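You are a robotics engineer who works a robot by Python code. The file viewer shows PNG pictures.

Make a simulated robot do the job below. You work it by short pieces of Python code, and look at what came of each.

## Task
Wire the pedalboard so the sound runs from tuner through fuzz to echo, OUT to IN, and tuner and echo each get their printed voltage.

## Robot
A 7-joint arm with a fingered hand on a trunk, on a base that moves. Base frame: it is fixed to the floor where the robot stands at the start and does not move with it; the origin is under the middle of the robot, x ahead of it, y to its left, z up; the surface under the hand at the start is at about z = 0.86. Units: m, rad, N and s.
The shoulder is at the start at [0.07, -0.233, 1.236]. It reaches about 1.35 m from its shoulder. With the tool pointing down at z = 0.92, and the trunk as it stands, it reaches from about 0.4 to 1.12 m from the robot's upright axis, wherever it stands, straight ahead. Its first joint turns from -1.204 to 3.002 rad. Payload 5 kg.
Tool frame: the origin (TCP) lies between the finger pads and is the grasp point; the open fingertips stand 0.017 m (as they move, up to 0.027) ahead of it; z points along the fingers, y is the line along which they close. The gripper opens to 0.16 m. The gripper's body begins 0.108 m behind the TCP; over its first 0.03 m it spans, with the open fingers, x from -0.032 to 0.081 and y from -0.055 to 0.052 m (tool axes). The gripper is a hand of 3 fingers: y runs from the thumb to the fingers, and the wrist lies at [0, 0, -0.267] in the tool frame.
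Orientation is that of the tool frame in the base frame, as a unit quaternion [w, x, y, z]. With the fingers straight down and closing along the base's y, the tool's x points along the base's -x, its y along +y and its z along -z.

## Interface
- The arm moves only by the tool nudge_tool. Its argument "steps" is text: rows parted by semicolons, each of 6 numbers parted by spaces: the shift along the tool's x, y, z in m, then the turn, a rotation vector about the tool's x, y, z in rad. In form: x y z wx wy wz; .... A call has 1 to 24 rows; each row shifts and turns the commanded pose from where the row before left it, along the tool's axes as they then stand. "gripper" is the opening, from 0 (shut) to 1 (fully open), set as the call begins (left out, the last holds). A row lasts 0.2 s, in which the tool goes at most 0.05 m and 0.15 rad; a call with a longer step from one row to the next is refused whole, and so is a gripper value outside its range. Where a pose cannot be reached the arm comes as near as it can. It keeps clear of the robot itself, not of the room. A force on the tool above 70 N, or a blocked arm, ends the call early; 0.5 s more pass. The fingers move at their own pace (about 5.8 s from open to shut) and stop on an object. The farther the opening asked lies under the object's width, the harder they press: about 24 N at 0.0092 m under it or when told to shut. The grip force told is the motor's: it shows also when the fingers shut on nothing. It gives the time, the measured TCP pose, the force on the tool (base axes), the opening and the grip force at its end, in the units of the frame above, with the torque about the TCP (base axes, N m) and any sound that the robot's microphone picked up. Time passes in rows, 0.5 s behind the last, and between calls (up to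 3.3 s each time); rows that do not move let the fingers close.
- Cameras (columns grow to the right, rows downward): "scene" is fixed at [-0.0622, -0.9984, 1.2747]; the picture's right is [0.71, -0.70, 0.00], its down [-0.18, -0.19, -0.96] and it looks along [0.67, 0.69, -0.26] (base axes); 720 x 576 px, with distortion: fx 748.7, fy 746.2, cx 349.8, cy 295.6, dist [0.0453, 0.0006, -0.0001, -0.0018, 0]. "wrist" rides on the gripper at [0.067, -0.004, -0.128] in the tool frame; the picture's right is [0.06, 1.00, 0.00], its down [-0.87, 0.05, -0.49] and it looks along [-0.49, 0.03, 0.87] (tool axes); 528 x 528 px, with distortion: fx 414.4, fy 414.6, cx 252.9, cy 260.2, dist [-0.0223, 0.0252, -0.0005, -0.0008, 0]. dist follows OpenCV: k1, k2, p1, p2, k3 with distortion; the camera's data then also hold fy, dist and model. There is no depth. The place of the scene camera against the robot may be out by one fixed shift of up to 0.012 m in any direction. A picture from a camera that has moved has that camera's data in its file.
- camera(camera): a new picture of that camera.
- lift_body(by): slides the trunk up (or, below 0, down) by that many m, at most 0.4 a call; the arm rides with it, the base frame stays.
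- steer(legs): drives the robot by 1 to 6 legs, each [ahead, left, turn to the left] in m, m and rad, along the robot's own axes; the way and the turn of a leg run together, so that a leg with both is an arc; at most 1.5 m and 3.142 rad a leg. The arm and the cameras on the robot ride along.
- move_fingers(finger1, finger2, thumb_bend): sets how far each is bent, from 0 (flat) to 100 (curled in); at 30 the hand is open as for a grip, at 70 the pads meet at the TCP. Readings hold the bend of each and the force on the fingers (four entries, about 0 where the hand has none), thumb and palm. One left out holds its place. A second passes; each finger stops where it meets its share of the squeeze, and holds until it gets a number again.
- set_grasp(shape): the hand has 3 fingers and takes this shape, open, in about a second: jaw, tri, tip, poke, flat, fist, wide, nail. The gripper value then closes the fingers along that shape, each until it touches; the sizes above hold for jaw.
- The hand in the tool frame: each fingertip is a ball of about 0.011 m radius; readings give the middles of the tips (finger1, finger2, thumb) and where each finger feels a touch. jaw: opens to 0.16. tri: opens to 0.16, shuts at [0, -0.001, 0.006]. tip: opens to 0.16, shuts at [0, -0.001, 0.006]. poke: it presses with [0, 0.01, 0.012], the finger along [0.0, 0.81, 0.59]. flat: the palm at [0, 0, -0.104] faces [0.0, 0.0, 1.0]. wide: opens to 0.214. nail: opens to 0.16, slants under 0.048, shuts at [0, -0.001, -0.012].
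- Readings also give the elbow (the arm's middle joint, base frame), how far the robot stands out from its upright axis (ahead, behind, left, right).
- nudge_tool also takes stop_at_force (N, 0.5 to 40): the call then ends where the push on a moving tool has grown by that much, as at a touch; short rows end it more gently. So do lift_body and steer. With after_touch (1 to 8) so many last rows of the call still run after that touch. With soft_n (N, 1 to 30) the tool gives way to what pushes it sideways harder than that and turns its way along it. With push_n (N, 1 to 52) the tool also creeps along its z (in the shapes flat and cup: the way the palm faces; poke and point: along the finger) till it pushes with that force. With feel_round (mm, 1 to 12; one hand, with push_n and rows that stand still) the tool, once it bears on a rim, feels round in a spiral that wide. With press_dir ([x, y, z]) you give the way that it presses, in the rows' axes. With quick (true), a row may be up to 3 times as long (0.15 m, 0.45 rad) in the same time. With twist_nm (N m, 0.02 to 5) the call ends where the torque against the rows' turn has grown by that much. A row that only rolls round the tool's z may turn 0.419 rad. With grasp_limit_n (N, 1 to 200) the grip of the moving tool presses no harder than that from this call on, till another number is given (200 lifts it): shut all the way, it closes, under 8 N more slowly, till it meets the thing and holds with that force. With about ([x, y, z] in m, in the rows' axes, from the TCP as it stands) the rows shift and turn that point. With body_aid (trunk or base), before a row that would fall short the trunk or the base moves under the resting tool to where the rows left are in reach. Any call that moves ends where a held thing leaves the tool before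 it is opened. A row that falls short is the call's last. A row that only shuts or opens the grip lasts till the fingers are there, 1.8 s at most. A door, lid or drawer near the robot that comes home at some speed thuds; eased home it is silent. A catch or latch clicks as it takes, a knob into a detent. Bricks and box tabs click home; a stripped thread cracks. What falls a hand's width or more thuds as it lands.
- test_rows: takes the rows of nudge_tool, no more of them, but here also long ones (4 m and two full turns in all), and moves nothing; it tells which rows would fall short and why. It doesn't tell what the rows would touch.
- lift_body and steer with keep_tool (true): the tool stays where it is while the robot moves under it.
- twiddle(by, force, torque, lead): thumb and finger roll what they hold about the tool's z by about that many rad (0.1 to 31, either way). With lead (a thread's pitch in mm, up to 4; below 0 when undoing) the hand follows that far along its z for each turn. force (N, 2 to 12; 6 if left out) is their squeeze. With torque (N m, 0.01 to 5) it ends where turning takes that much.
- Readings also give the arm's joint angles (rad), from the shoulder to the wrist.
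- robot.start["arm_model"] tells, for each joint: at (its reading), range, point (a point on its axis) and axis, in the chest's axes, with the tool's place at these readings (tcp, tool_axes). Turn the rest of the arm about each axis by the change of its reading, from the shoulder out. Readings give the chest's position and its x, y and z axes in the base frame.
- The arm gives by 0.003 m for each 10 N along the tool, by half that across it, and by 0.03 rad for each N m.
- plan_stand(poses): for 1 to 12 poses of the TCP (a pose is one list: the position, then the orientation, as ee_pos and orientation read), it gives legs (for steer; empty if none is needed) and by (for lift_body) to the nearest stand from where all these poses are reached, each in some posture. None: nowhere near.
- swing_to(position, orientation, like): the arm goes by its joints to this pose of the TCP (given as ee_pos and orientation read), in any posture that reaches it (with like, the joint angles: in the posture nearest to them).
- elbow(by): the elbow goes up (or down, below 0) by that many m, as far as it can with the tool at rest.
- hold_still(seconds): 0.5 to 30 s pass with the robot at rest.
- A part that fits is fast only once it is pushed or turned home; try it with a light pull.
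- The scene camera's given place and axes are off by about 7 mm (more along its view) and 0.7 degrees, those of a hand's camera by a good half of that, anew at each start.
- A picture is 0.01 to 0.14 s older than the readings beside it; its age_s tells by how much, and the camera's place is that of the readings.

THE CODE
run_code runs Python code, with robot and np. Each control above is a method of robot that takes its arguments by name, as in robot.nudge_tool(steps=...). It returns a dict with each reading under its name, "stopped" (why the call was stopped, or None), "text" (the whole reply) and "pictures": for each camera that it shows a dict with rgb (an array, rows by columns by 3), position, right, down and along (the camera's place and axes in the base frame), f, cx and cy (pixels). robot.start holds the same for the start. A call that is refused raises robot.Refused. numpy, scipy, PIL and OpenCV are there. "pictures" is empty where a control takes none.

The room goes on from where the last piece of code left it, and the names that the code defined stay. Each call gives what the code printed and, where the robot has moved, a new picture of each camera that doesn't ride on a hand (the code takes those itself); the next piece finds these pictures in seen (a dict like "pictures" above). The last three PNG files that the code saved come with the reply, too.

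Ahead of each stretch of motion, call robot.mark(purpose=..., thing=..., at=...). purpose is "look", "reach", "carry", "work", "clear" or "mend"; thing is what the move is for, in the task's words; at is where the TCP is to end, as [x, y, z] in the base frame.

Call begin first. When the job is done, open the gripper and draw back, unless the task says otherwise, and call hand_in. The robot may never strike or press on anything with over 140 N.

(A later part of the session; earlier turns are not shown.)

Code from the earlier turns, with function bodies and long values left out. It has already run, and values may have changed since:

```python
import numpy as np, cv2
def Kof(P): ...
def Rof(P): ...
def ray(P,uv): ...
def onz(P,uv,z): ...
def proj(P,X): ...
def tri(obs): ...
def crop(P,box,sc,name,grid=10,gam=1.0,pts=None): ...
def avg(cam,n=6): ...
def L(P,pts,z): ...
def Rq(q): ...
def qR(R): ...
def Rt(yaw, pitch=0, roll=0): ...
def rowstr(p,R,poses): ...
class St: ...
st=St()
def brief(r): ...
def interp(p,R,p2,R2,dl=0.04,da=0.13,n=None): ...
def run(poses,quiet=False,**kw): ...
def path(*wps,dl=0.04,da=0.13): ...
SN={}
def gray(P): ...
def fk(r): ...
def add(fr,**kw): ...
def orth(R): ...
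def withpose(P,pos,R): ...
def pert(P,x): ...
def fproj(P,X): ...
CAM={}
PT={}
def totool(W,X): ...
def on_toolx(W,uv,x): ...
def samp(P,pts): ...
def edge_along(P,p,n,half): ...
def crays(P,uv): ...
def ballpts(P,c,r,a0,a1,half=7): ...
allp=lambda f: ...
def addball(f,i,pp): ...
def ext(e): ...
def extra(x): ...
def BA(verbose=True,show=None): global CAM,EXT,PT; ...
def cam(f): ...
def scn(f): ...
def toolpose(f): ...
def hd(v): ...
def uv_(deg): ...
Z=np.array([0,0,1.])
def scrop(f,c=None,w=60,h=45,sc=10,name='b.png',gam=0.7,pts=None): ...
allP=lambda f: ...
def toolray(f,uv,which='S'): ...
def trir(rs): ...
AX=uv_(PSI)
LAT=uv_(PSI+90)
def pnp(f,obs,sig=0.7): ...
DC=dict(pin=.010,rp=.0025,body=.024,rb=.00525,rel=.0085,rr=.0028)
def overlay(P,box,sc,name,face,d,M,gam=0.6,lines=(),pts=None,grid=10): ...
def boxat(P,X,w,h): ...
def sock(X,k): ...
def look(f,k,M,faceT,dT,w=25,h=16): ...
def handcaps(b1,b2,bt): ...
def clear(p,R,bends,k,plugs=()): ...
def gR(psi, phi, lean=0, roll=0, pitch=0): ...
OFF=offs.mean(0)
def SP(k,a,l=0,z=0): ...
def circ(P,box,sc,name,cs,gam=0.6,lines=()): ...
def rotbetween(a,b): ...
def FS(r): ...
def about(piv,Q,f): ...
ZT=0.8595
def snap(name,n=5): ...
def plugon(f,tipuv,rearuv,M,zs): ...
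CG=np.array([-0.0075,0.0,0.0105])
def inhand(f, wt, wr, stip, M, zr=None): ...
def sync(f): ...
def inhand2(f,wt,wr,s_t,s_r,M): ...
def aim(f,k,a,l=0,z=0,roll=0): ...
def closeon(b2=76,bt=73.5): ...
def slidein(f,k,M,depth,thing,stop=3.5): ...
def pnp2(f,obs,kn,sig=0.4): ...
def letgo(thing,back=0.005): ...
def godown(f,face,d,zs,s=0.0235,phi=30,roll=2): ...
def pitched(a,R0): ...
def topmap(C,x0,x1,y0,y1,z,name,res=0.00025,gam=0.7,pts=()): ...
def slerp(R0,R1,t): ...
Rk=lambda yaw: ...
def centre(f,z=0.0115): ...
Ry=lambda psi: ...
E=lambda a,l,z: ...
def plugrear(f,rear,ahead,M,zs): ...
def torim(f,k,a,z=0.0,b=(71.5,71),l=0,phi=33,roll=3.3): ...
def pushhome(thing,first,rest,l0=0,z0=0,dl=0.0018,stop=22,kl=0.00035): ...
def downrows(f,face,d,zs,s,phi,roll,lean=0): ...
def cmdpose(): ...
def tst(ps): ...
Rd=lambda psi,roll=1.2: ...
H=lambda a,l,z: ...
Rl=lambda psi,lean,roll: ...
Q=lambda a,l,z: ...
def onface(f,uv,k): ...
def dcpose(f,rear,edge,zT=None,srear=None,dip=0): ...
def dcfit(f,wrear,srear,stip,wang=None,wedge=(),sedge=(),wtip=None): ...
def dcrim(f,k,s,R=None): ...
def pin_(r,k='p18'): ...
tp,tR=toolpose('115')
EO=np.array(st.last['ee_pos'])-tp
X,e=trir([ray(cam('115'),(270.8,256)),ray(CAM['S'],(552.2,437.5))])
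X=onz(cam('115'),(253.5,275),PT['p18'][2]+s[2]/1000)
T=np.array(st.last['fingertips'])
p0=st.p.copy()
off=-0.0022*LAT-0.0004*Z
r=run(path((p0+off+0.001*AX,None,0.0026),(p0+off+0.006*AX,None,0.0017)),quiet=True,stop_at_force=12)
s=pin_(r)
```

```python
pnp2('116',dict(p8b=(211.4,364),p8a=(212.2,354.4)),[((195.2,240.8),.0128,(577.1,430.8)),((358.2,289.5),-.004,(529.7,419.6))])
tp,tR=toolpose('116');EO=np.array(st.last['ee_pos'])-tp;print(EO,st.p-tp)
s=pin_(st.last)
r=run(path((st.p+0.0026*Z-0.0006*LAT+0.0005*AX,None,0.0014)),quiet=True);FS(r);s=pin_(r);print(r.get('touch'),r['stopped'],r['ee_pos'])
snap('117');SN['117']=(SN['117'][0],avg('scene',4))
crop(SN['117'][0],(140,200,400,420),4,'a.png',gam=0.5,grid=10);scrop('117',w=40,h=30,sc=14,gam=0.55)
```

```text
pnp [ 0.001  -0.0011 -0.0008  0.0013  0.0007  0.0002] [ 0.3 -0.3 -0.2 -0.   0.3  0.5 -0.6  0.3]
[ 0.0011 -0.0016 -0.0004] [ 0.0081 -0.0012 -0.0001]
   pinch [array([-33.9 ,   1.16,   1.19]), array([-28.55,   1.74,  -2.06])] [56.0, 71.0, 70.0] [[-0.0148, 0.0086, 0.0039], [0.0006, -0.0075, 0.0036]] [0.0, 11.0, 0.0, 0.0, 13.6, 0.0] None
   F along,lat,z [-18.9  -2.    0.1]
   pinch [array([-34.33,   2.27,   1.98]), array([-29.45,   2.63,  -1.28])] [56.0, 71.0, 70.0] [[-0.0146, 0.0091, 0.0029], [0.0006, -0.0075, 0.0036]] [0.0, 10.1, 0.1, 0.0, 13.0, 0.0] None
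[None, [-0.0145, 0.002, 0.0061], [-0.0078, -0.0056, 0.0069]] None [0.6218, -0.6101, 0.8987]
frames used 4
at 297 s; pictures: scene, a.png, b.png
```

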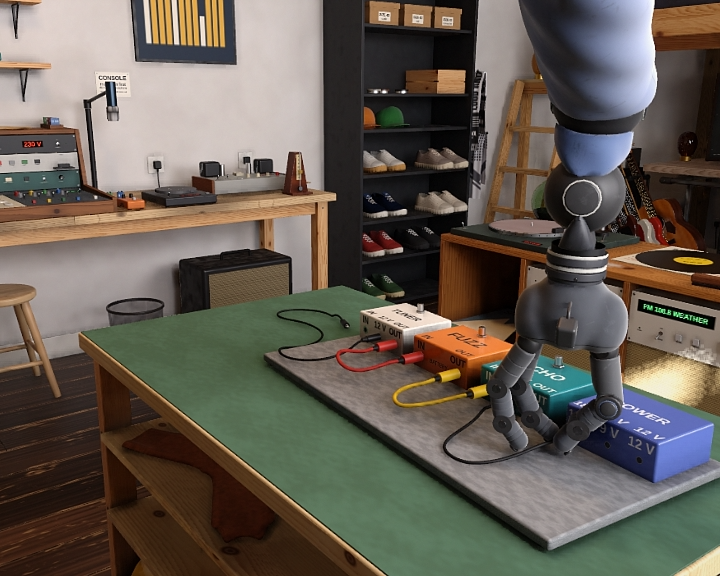

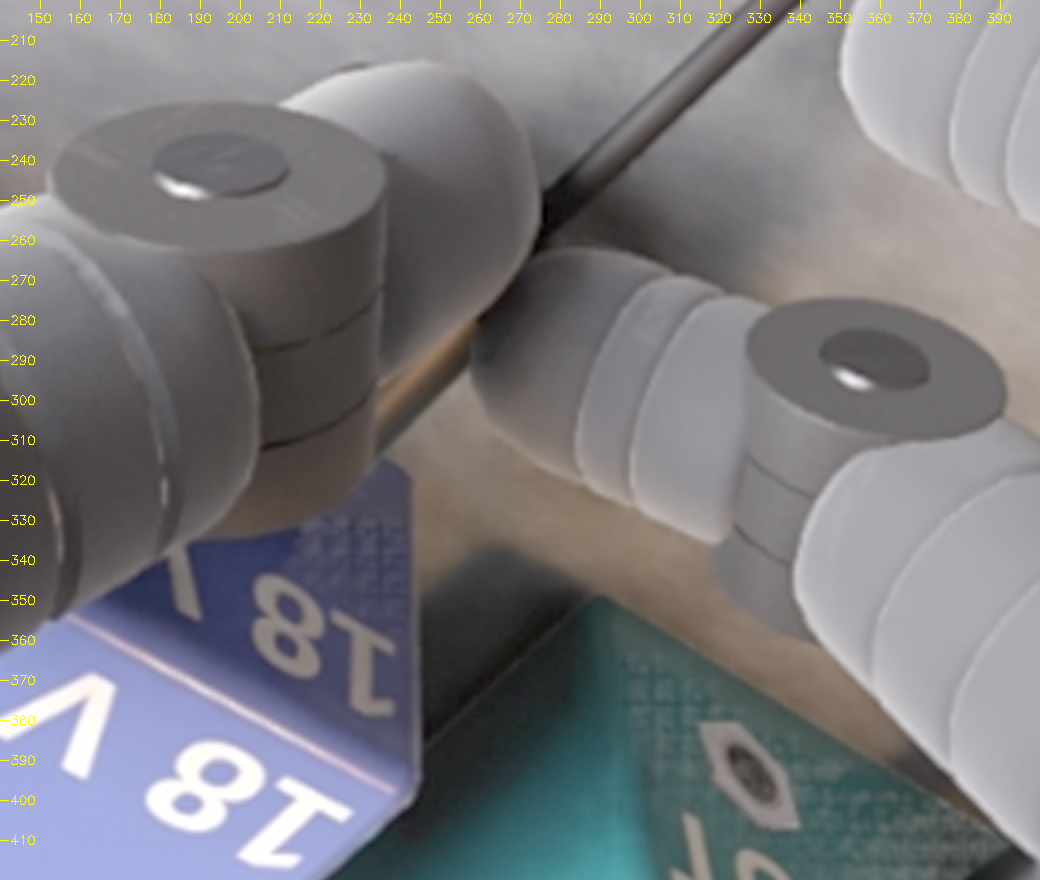

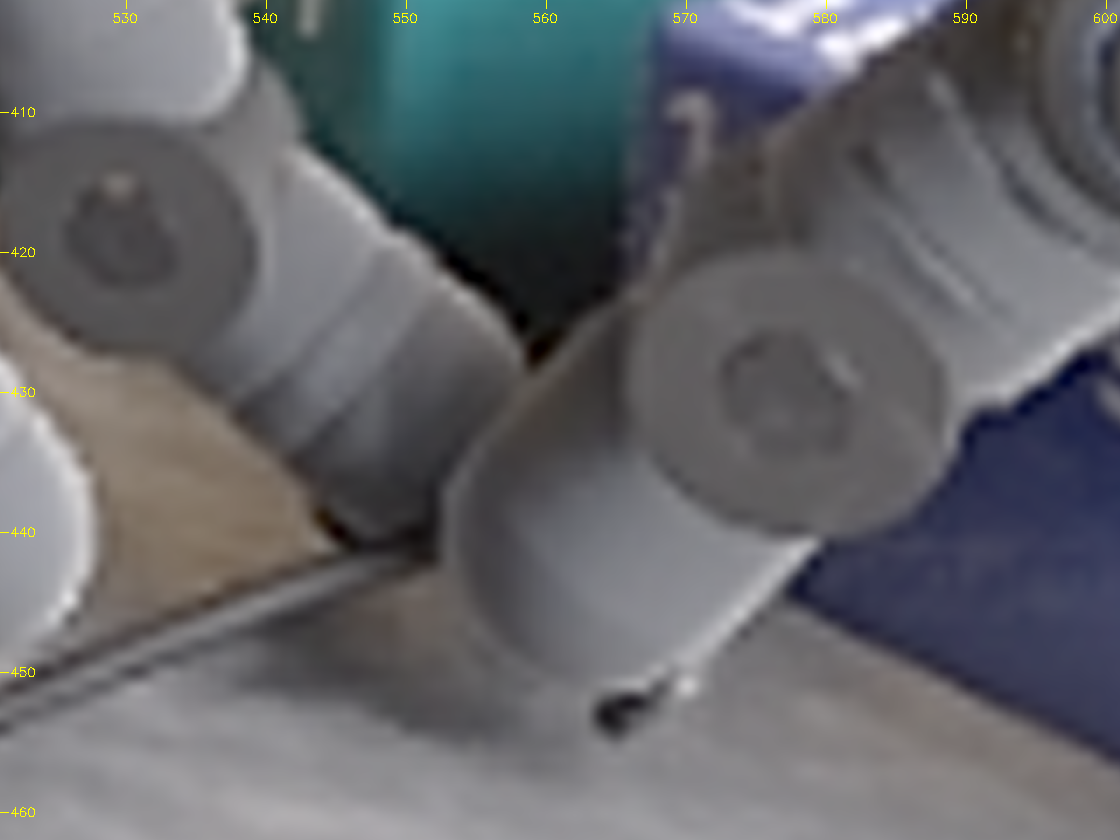

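```python
r=run(path((st.p+0.0012*Z-0.0024*LAT,None,0.0014)),quiet=True);FS(r);s=pin_(r);print(r.get('touch'),r['stopped'],r['ee_pos'],r['torque'])
snap('118');SN['118']=(SN['118'][0],avg('scene',4))
crop(SN['118'][0],(140,200,400,420),4,'a.png',gam=0.5,grid=10);scrop('118',w=40,h=30,sc=14,gam=0.55)
```

```text
F along,lat,z [-12.8   1.4   1.5]
   pinch [array([-30.14,  -1.01,   4.73]), array([-25.53,   0.28,   1.26])] [56.0, 71.0, 70.0] [[-0.0146, 0.0091, 0.0029], [-0.0002, -0.0089, 0.0041]] [0.0, 9.4, 0.0, 0.0, 7.7, 0.0] snap
[None, [-0.0152, 0.0021, 0.0068], [-0.0085, -0.0053, 0.0072]] None [0.6246, -0.6137, 0.9017] [0.01, 0.08, 0.13]
at 298 s; pictures: scene, a.png, b.png
```

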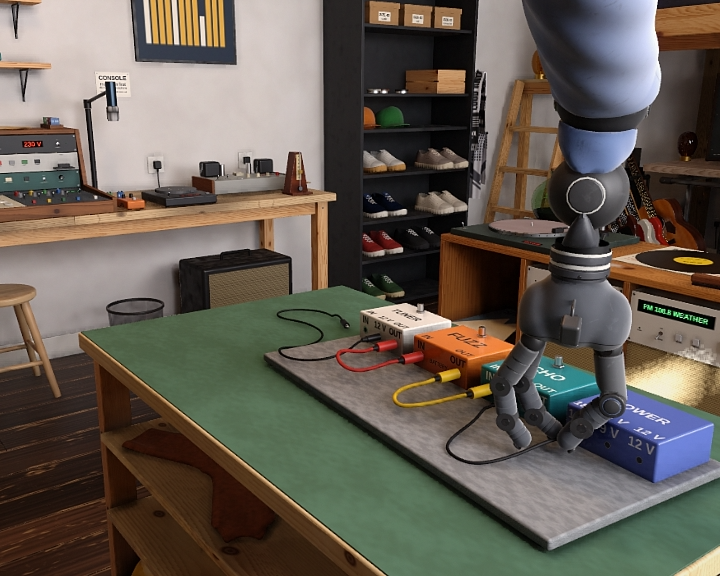

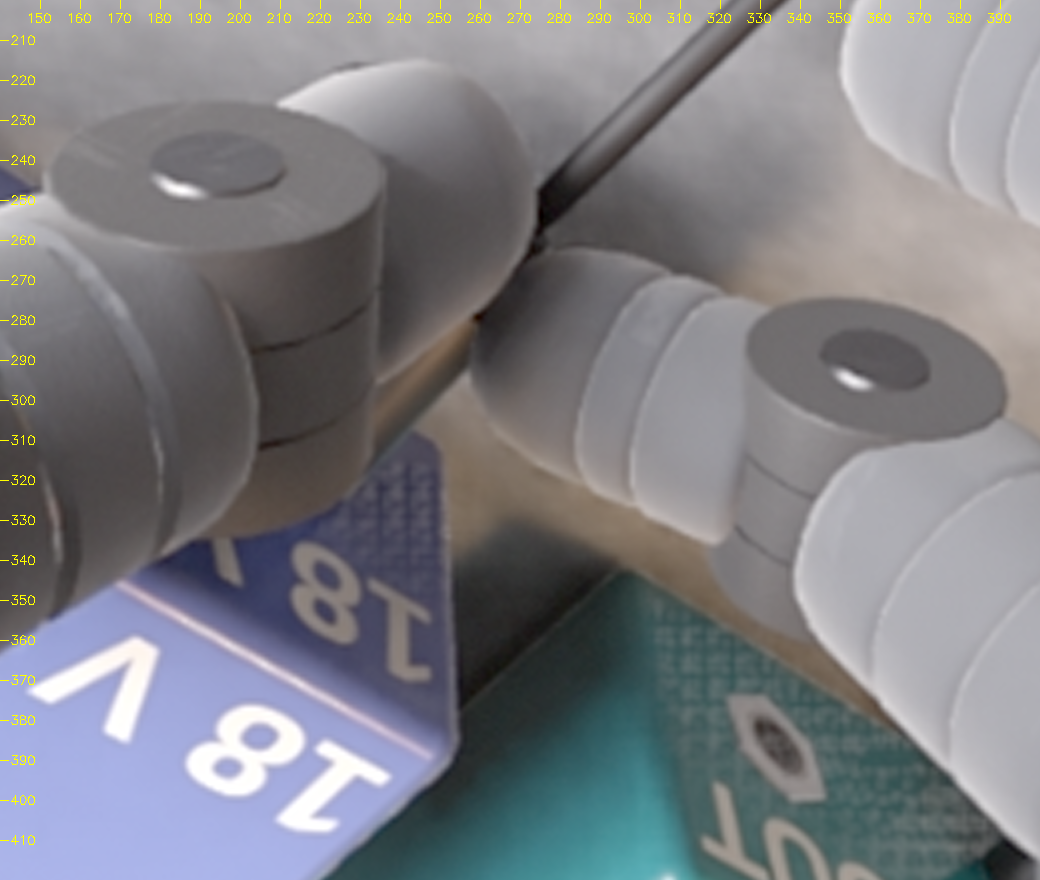

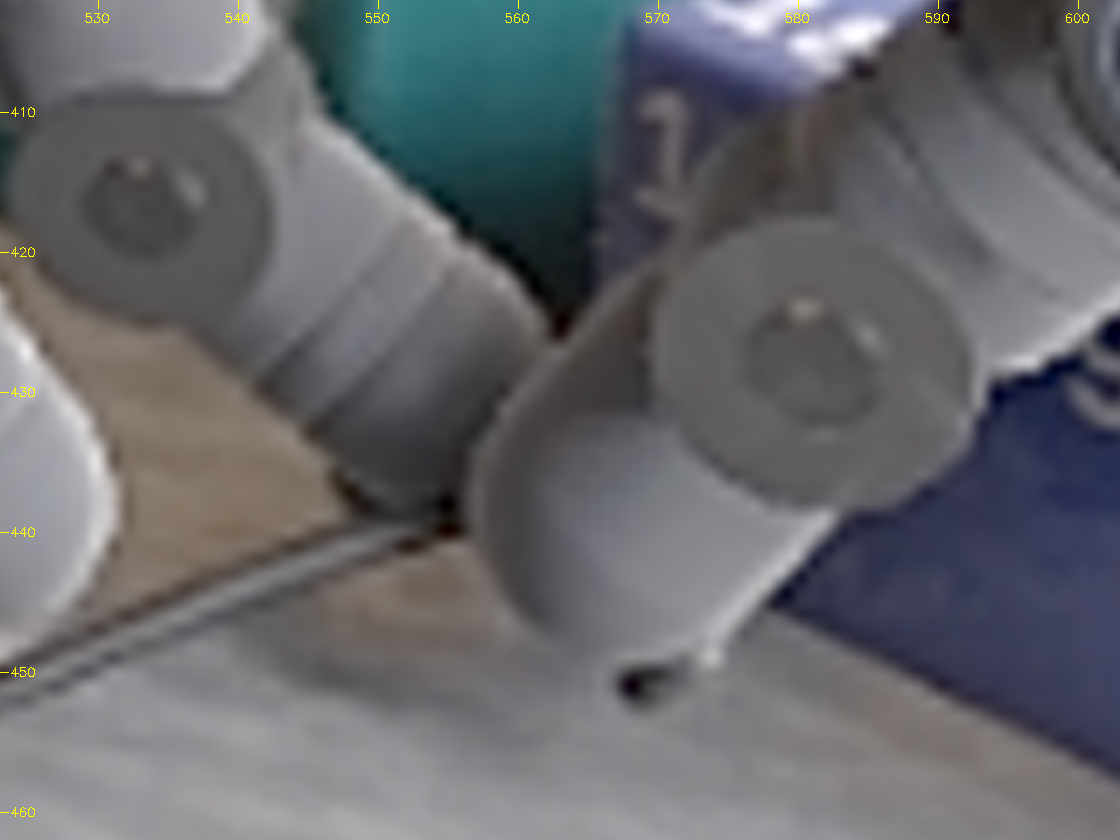

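```python
robot.mark(purpose='clear',thing='short power lead',at=(st.p-0.012*AX+0.04*Z).tolist())
r=run(path((st.p-0.0065*AX,None,0.0035)),quiet=True);FS(r);s=pin_(r)
r=robot.move_fingers(finger1=60,finger2=67,thumb_bend=67);st.last=r;brief(r)
snap('119');SN['119']=(SN['119'][0],avg('scene',8))
crop(SN['119'][0],(140,200,400,420),4,'a.png',gam=0.5,grid=10)
crop(SN['119'][1],(260,290,420,380),7,'b.png',gam=0.6,grid=10)
crop(SN['119'][1],(325,305,365,340),24,'c.png',gam=0.6,grid=5)
```

```text
F along,lat,z [-2.6  1.6  3. ]
   pinch [array([-31.01,  -1.49,   5.94]), array([-27.73,  -0.01,   2.46])] [56.0, 72.0, 70.0] [[-0.0151, 0.0064, 0.0041], [0.0, -0.0105, 0.0057]] [0.0, 6.6, 0.1, 0.0, 5.2, 0.0] None
t 299.6 p [0.6224, -0.6124, 0.9021] ypr [23.53  1.31  1.25] F [-0.6, -0.6, -0.1] T [0.01, -0.02, 0.04] gap 0.0362 gf 0.0 stop None
   tips [[0.0156, 0.031, 0.0069], [-0.0149, 0.0176, 0.0054], [0.0002, -0.0182, 0.0053]] ff [0.1, 0.1, 0.1, 0.1, 0.0, 0.1] q [1.634, 1.3, -2.044, 1.768, -1.14, -0.049, 0.04]
    mean force : [-0.38, 0.83, 0.79]
at 300 s; pictures: scene, a.png, b.png, c.png
```

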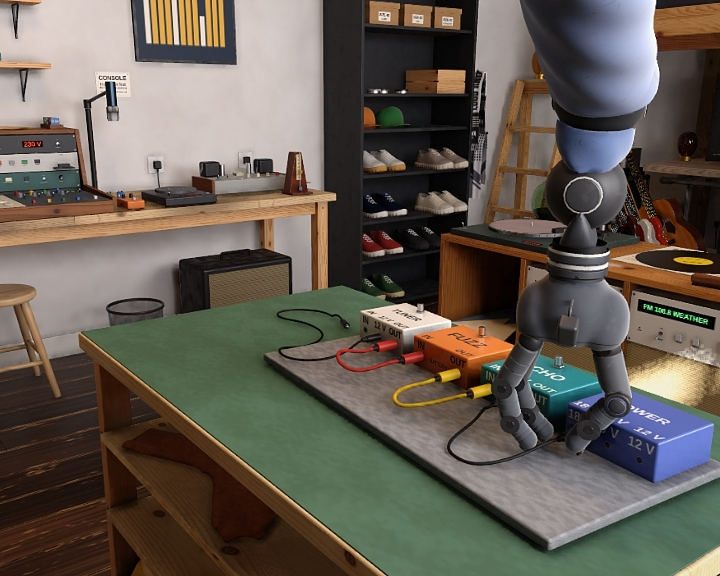

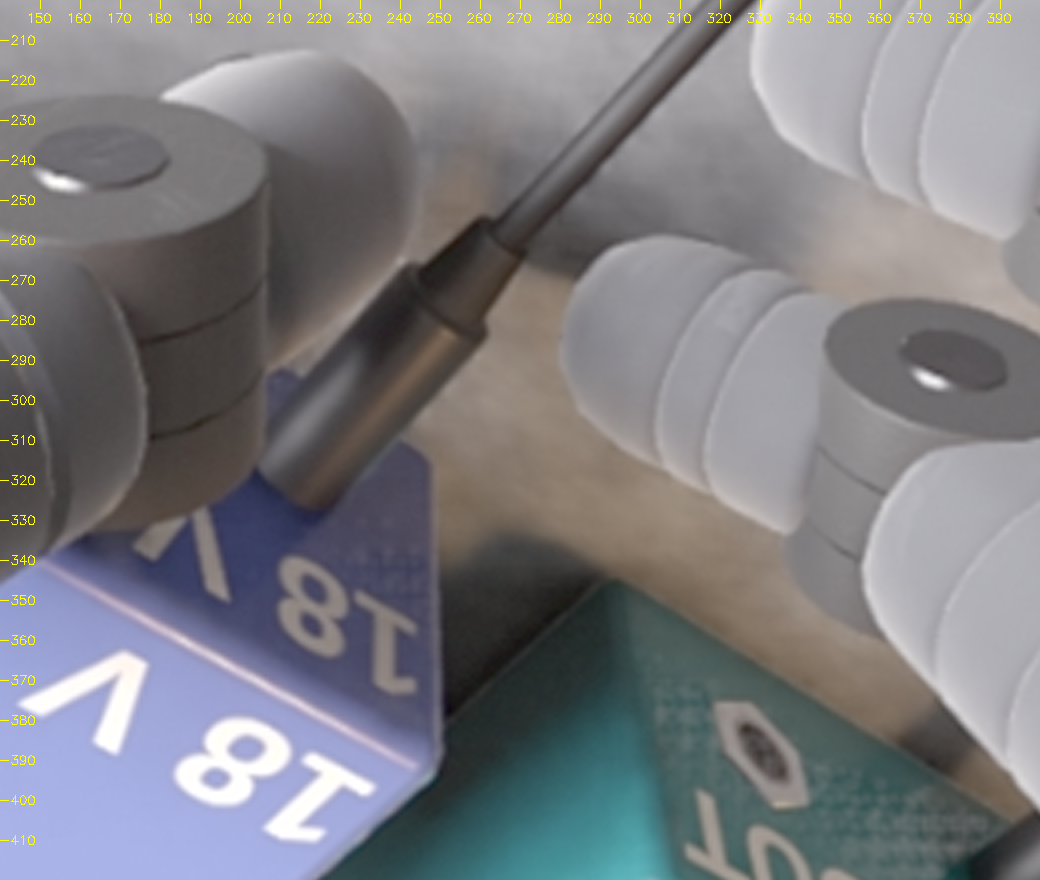

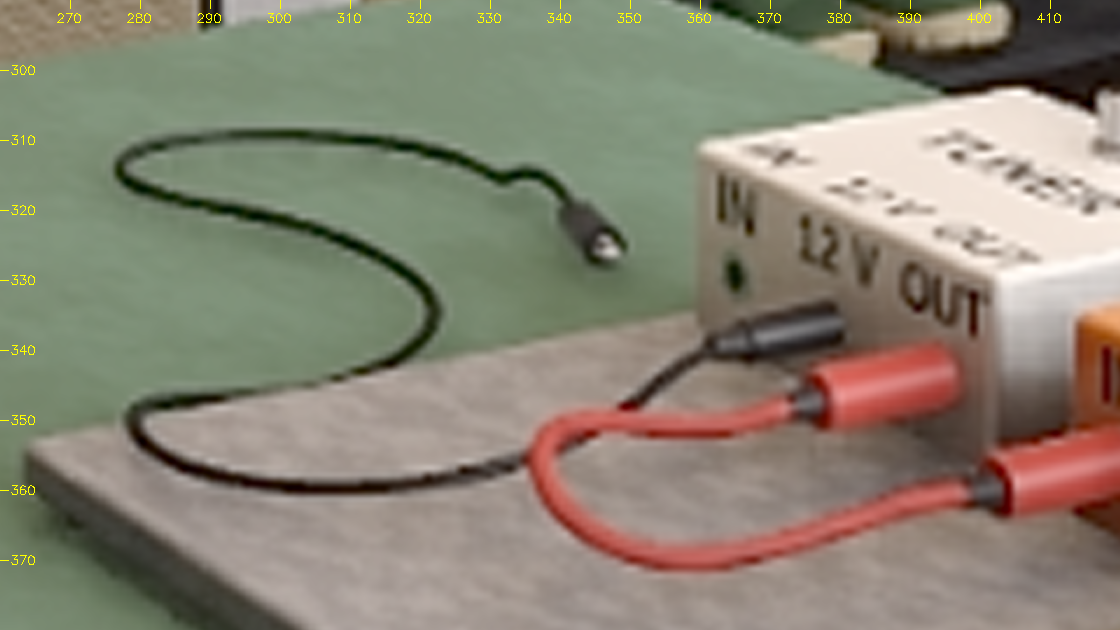

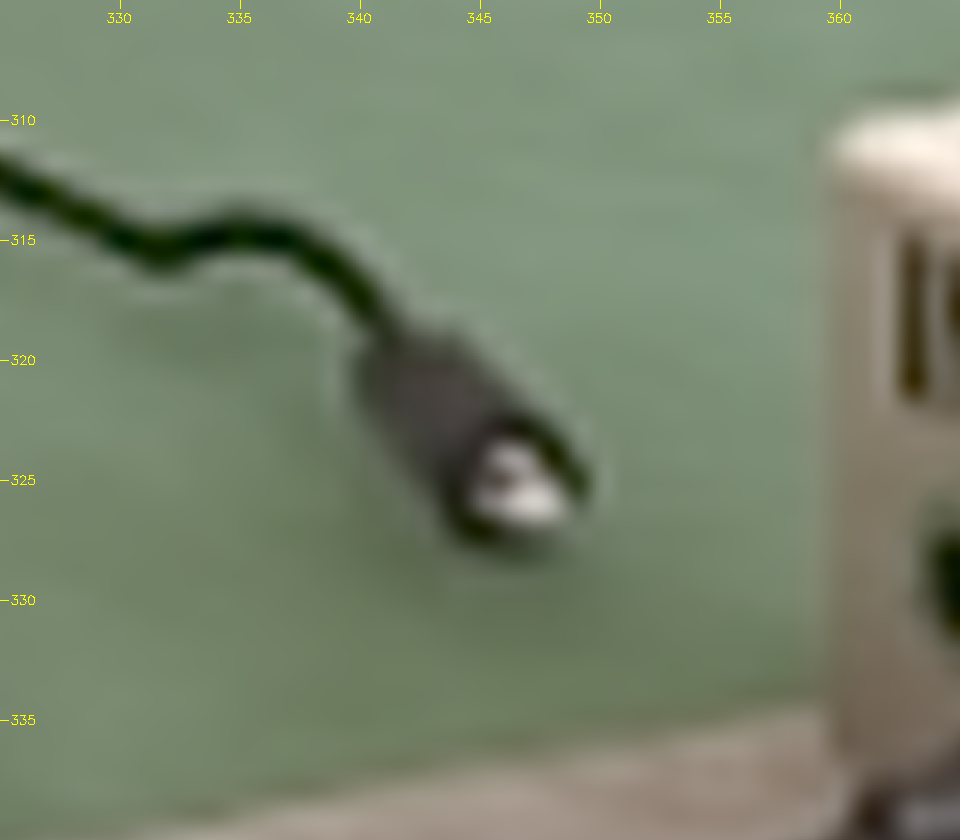

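```python
S=CAM['S'];zf=ZT+0.00525
f_=onz(S,(346.2,325.1),zf);b_=onz(S,(342.3,321),zf);r_=onz(S,(341,319.3),zf);print(f_,b_,r_,hd(f_-b_),hd(f_-r_),np.linalg.norm(f_-b_))
d=uv_(-112);R=gR(-112,31,1.5,2)
ph=f_-0.018*d-R@CG+OFF;ph[2]=ZT+0.0195+0.028;print(ph)
p0=st.p.copy();R0=st.R.copy()
w1=p0-0.008*AX+0.03*Z;w2=p0-0.015*AX+0.02*LAT+0.075*Z
w3=np.array([0.72,-0.24,0.99]);w4=ph+np.array([-0.01,-0.025,0.06])
ps=path((w1,None,0.016),(w2,None,0.03),(w3,slerp(R0,R,0.66),0.048),(w4,slerp(R0,R,0.95),0.042),(ph,R,0.025),da=0.145)
tst(ps)
```

```text
[ 0.8021 -0.0899  0.8648] [ 0.8135 -0.0679  0.8648] [ 0.8188 -0.059   0.8648] -117.5289090209734 -118.41892952608066 0.024787353138793985
[ 0.8066 -0.0667  0.907 ]
21 every row is in reach
at 300 s; pictures: scene
```

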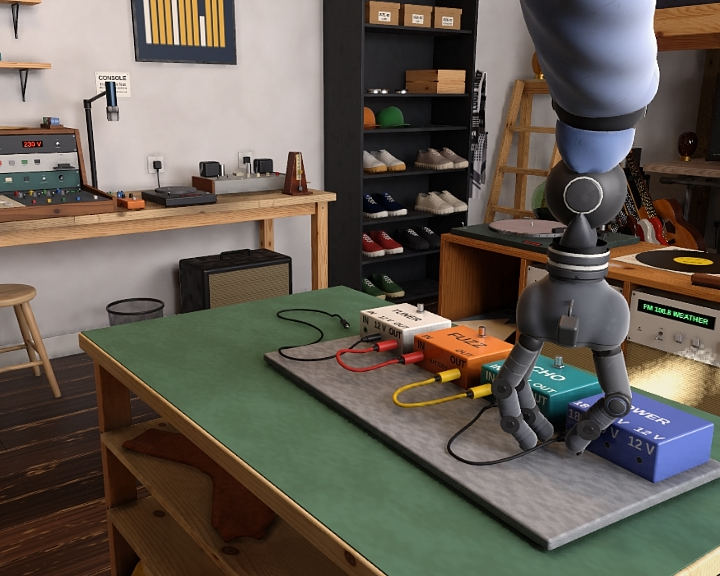

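```python
d=uv_(-115);R=gR(-115,31,1.5,2)
ph=f_-0.018*d-R@CG+OFF;ph[2]=ZT+0.0195+0.026;w4=ph+np.array([-0.01,-0.025,0.06])
ps=path((w1,None,0.016),(w2,None,0.03),(w3,slerp(R0,R,0.66),0.048),(w4,slerp(R0,R,0.95),0.042),(ph,R,0.025),da=0.145)
if tst(ps):
    robot.mark(purpose='reach',thing='long power lead',at=ph.tolist())
    r=run(ps)
    snap('120');SN['120']=(SN['120'][0],avg('scene',6))
    crop(SN['120'][0],(0,0,528,528),2,'a.png',gam=0.6,grid=50);crop(SN['120'][0],(190,150,350,310),6,'b.png',gam=0.5,grid=10)
    crop(SN['120'][1],(420,370,680,490),4,'c.png',gam=0.7,grid=20)
```

```text
21 every row is in reach
t 304.3 p [0.8087, -0.0657, 0.905] ypr [-84.18   2.63   0.68] F [0.6, 1.2, 0.2] T [0.02, 0.03, 0.03] gap 0.0362 gf 0.0 stop None
   tips [[0.0156, 0.031, 0.0069], [-0.0149, 0.0176, 0.0054], [0.0002, -0.0182, 0.0053]] ff [0.1, 0.0, 0.1, 0.1, 0.1, 0.0] q [1.581, 0.351, -1.983, 1.529, -1.197, -0.012, 2.649]
    joints allow a turn about the tool's z of : [0.349, -5.934]
frames used 1
at 304 s; pictures: scene, a.png, b.png, c.png
```

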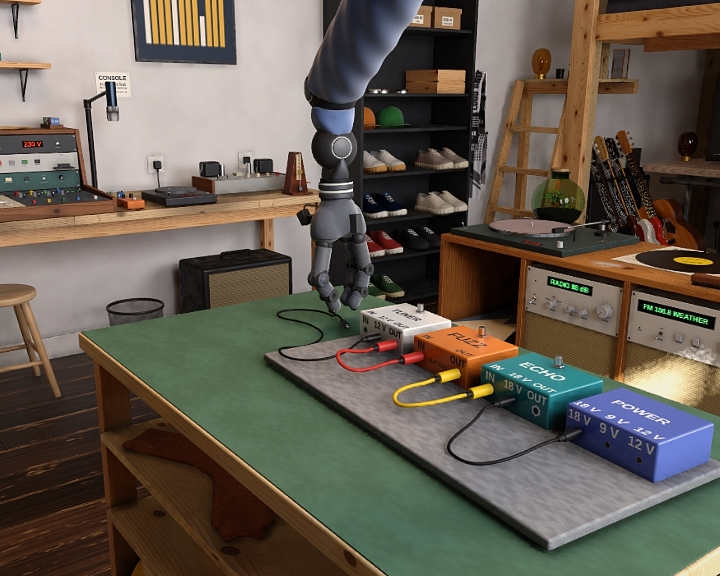

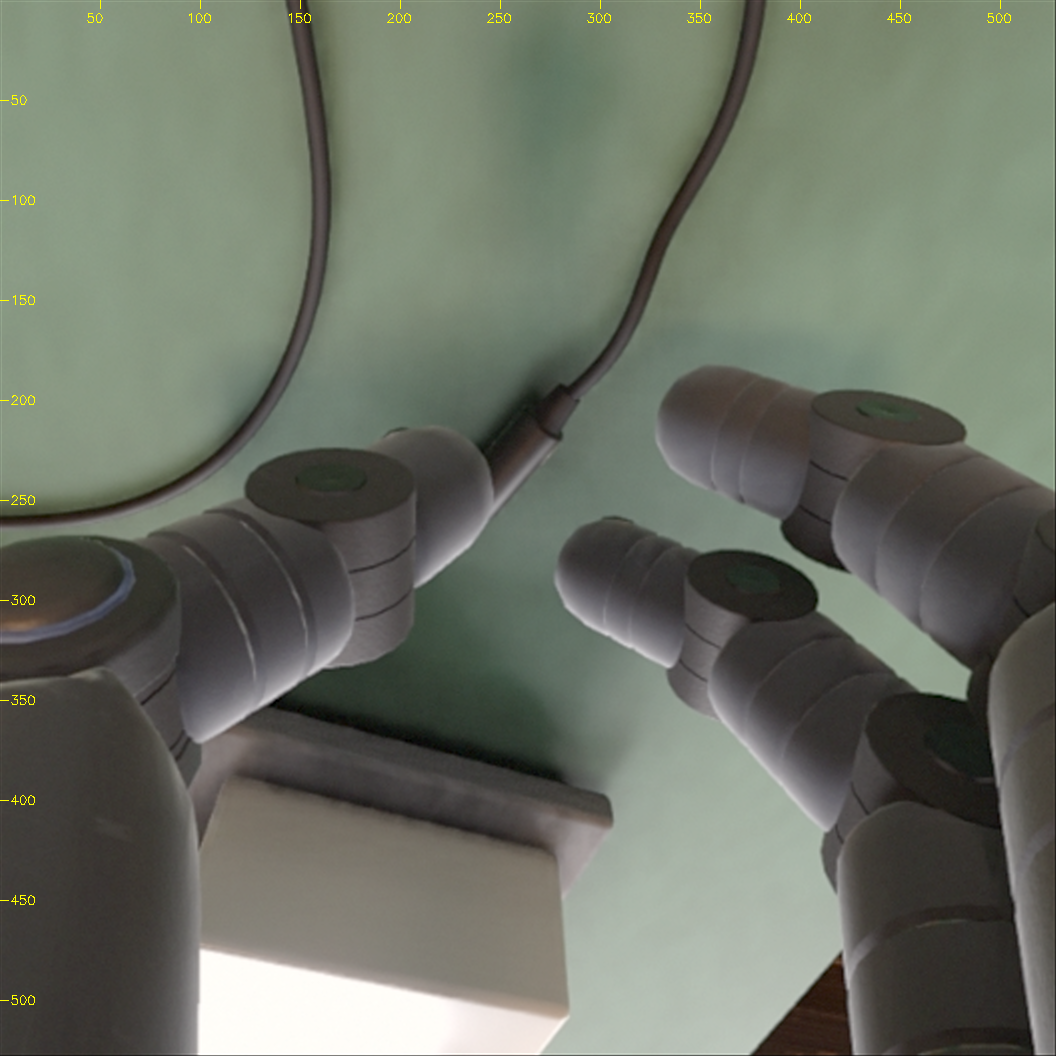

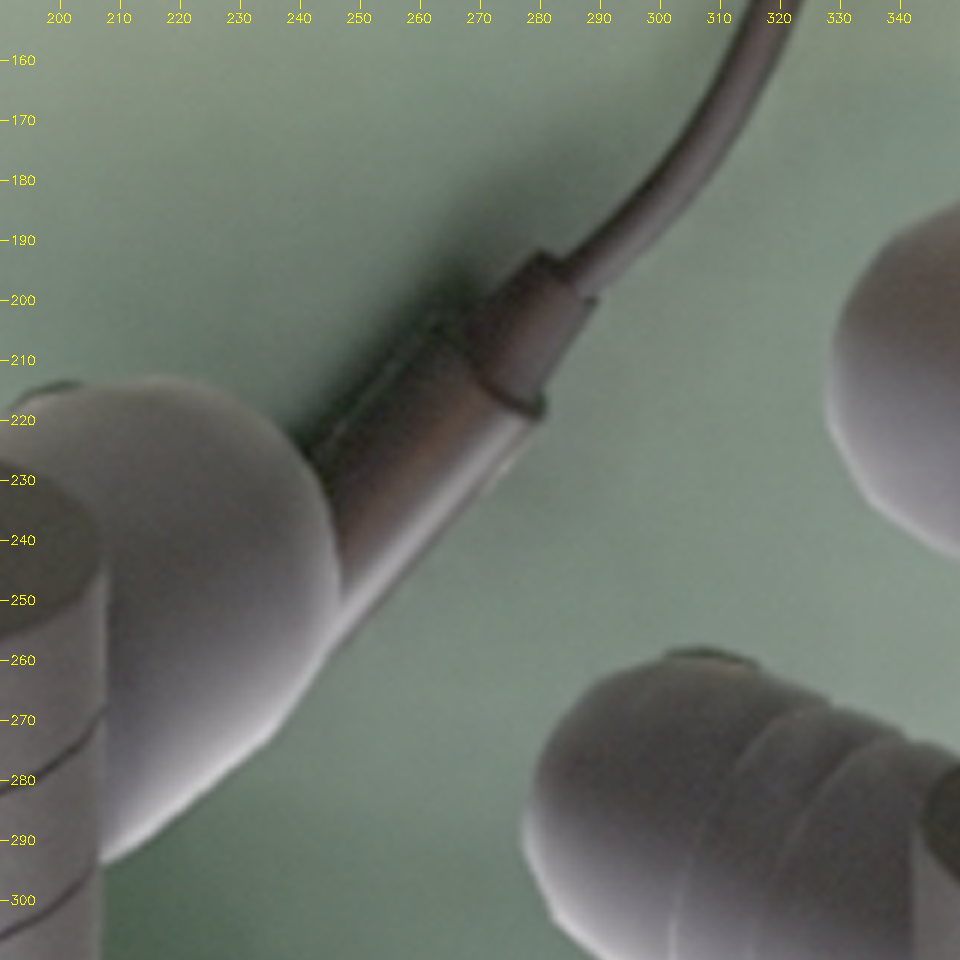

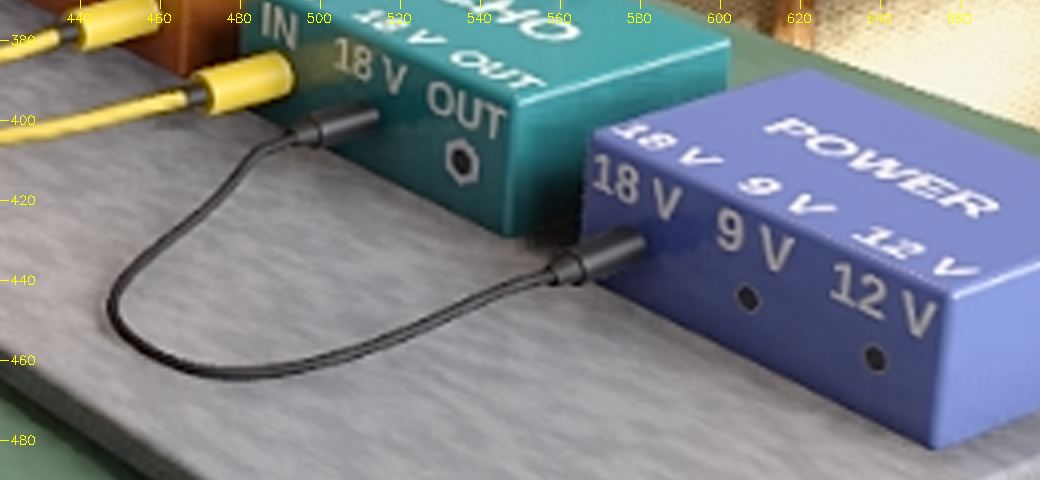

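```python
snap('120');SN['120']=(SN['120'][0],avg('scene',6))
face,d=plugrear('120',(285.3,196.1),(248.2,236.6),DC,ZT);print(face,f_)
overlay(cam('120'),(200,160,330,290),7,'a.png',face,d,DC,gam=0.5)
ps=downrows('120',face,d,ZT,0.018,31,2,1.5);print(ps[-1][0]);tst(ps)
scrop('120',w=40,h=35,sc=12,gam=0.55)
```

```text
heading -119.7 dist 24.7
[ 0.8012 -0.0888  0.8648] [ 0.8021 -0.0899  0.8648]
[ 0.8088 -0.065   0.874 ]
13 every row is in reach
at 304 s; pictures: scene, a.png, b.png
```

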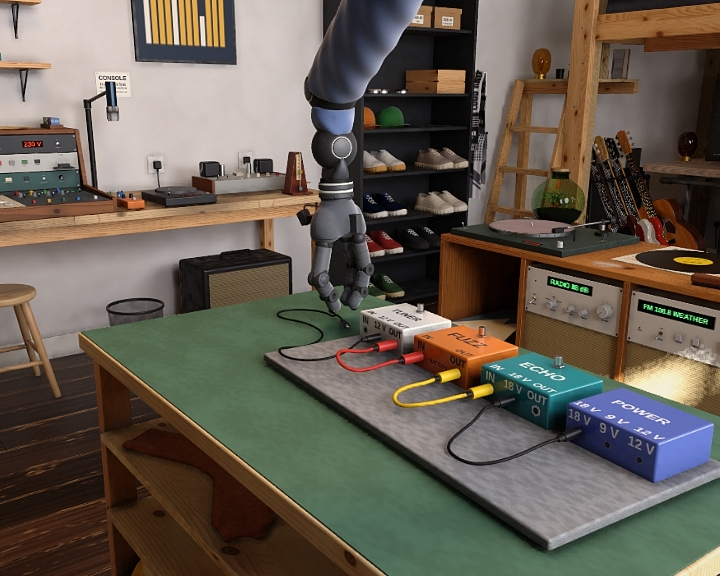

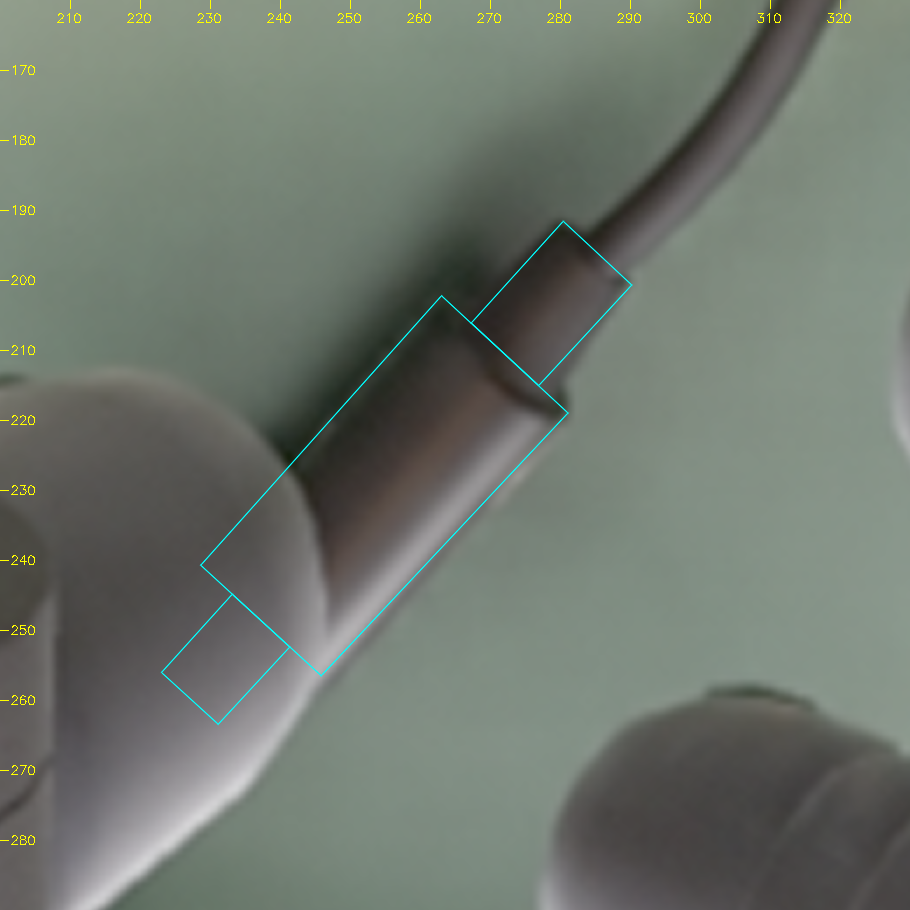

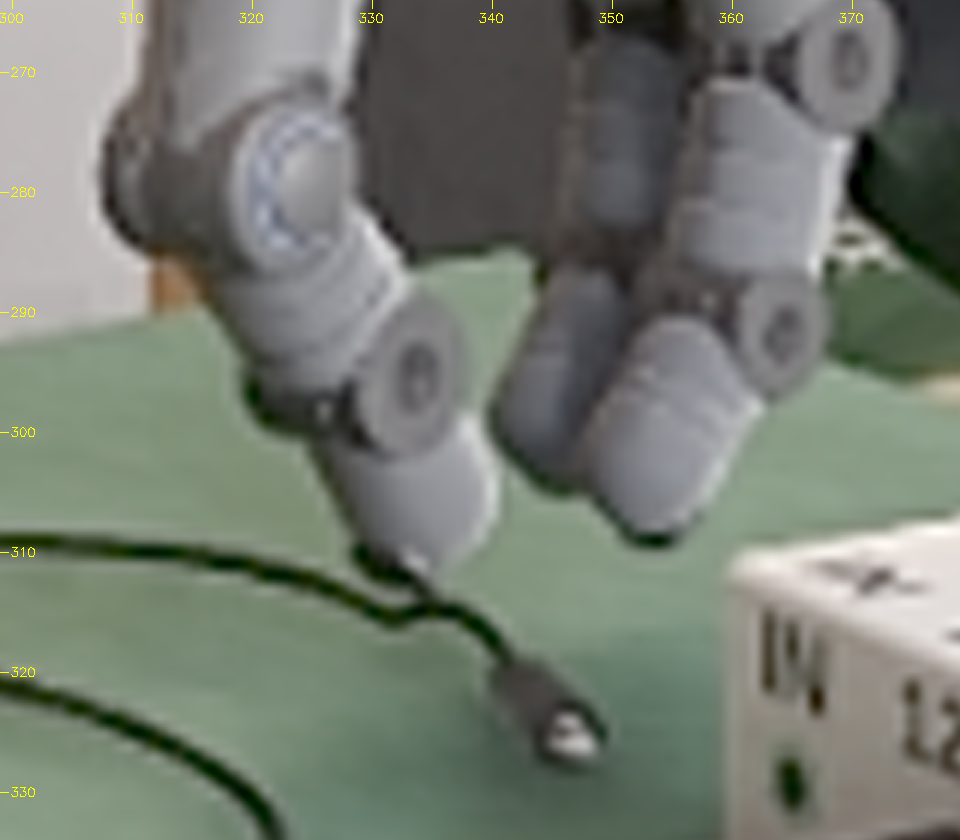

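```python
ps=downrows('120',face,d,ZT,0.0185,31,2,1.5)
robot.mark(purpose='reach',thing='long power lead',at=(ps[-1][0]+0.004*Z).tolist())
r=run(ps,stop_at_force=3)
snap('121')
crop(SN['121'][0],(190,180,350,340),6,'a.png',gam=0.5,grid=10,pts=centre('121',0.014));scrop('121',w=40,h=35,sc=12,gam=0.55)
```

```text
t 307.0 p [0.8098, -0.0646, 0.8791] ypr [-88.56   2.04   0.87] F [-0.1, 0.8, 1.2] T [0.02, 0.01, 0.05] gap 0.0363 gf 0.7 stop stopped in row 10: the force on the tool changed by as much as was asked; the commanded pose now lies on the row's line, as far along as the tool got
   tips [[0.0156, 0.031, 0.0069], [-0.0149, 0.0176, 0.0054], [0.0002, -0.0182, 0.0053]] ff [0.0, 0.1, 0.0, 0.0, 1.0, 0.1] q [1.538, 0.344, -1.974, 1.494, -1.182, -0.035, 2.7]
    touch : [None, None, [0.0073, -0.0206, 0.0194]]
    joints allow a turn about the tool's z of : [0.349, -5.934]
    stopped in row 10 : the force on the tool changed by as much as was asked; the commanded pose now lies on the row's line, as far along as the tool got
at 307 s; pictures: scene, a.png, b.png
```

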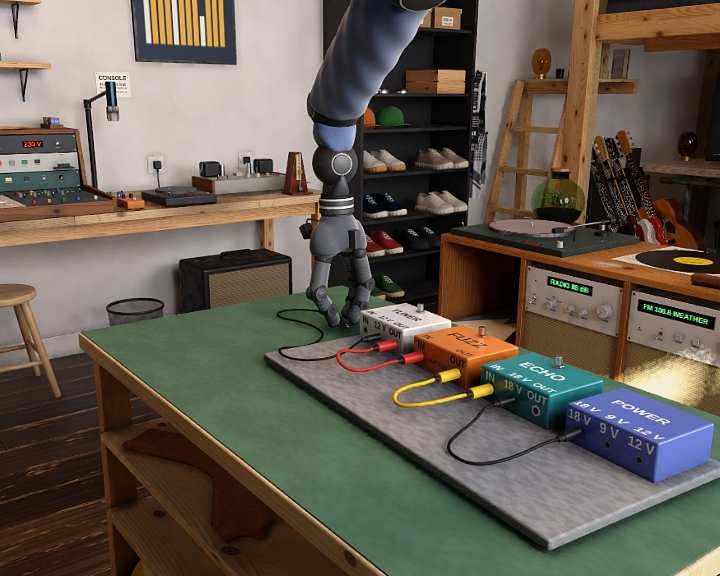

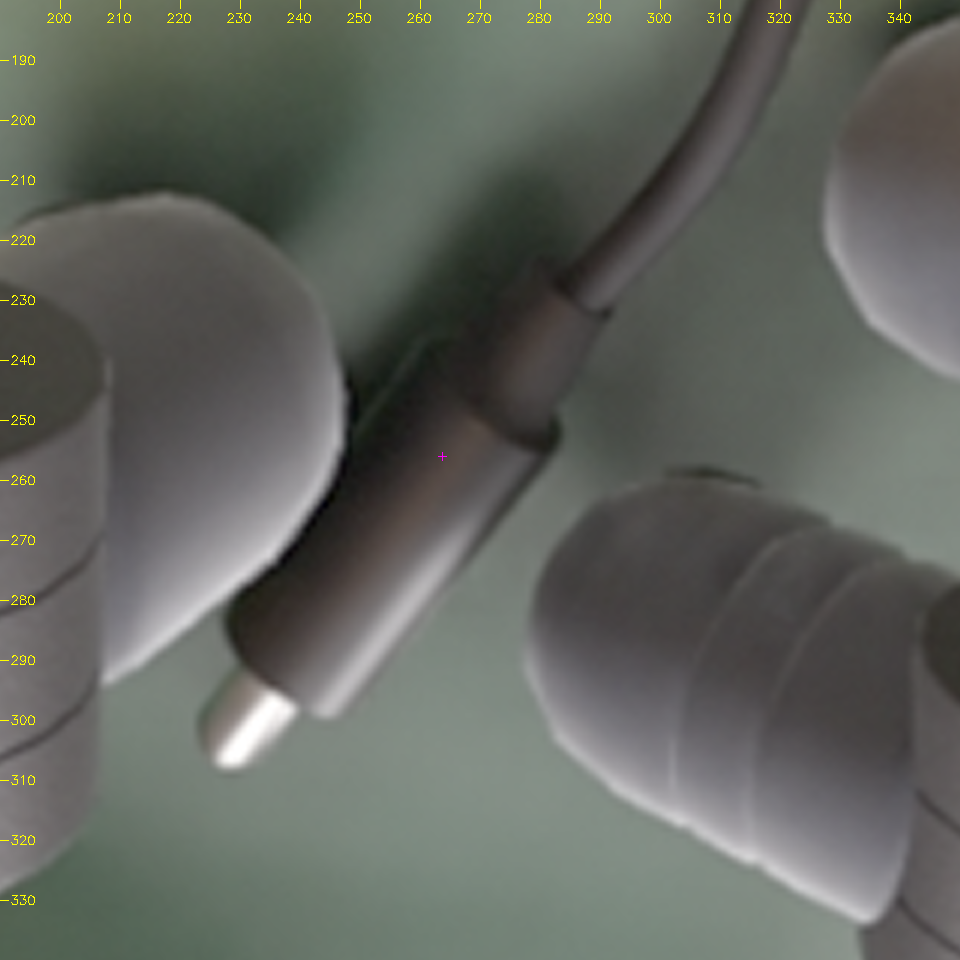

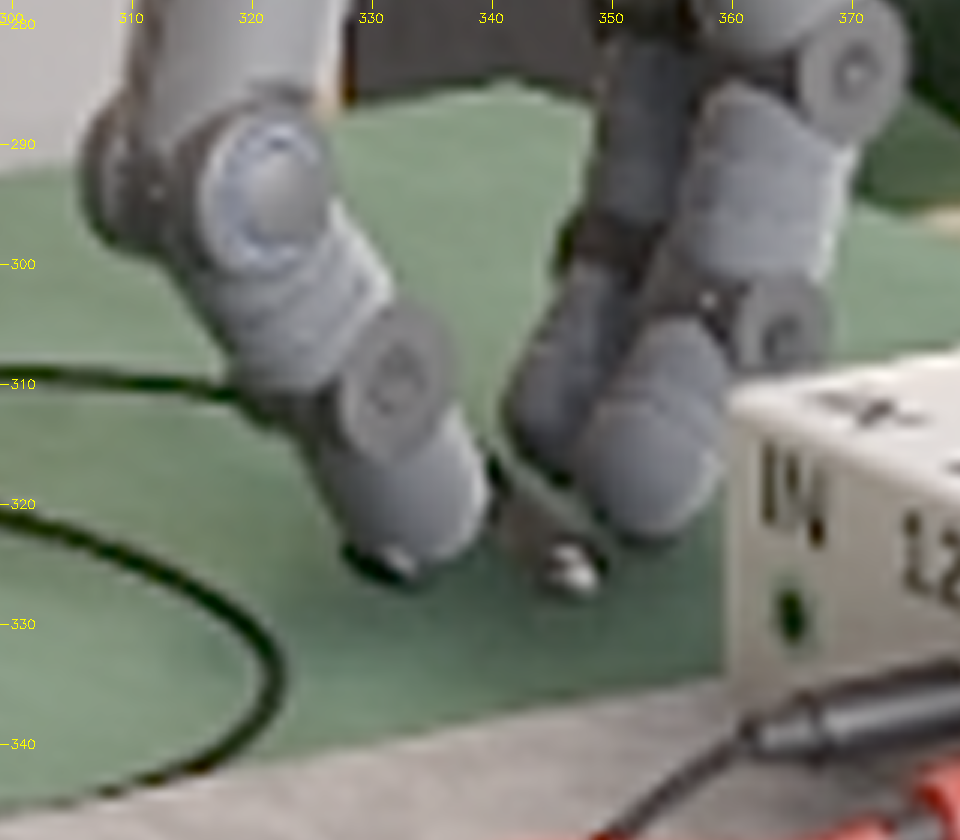

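```python
r=run(path((st.p-0.0017*Z,None)),quiet=True);print(r['wrist_force'],r['ee_pos'])
r=robot.move_fingers(finger2=73.8,thumb_bend=73.2);st.last=r;brief(r)
snap('122');crop(SN['122'][0],(190,180,350,340),6,'a.png',gam=0.5,grid=10);scrop('122',w=40,h=35,sc=12,gam=0.55)
```

```text
[1.0, -0.3, 4.5] [0.8093, -0.0645, 0.8793]
t 308.5 p [0.8096, -0.0642, 0.8787] ypr [-88.56   1.96   1.11] F [1.0, -1.1, 3.8] T [0.04, -0.1, 0.0] gap 0.0236 gf 11.0 stop None
   tips [[0.0154, 0.0295, 0.0057], [-0.0154, 0.0092, 0.0052], [-0.0007, -0.0048, 0.0021]] ff [3.5, 10.3, 0.0, 0.1, 8.9, 0.0] q [1.536, 0.346, -1.974, 1.496, -1.18, -0.04, 2.702]
    mean force : [-0.33, -0.26, 3.77]
    touch : [[0.0206, 0.0291, 0.0191], [-0.0094, 0.0056, 0.0141], [-0.0039, -0.0002, 0.0083]]
at 309 s; pictures: scene, a.png, b.png
```

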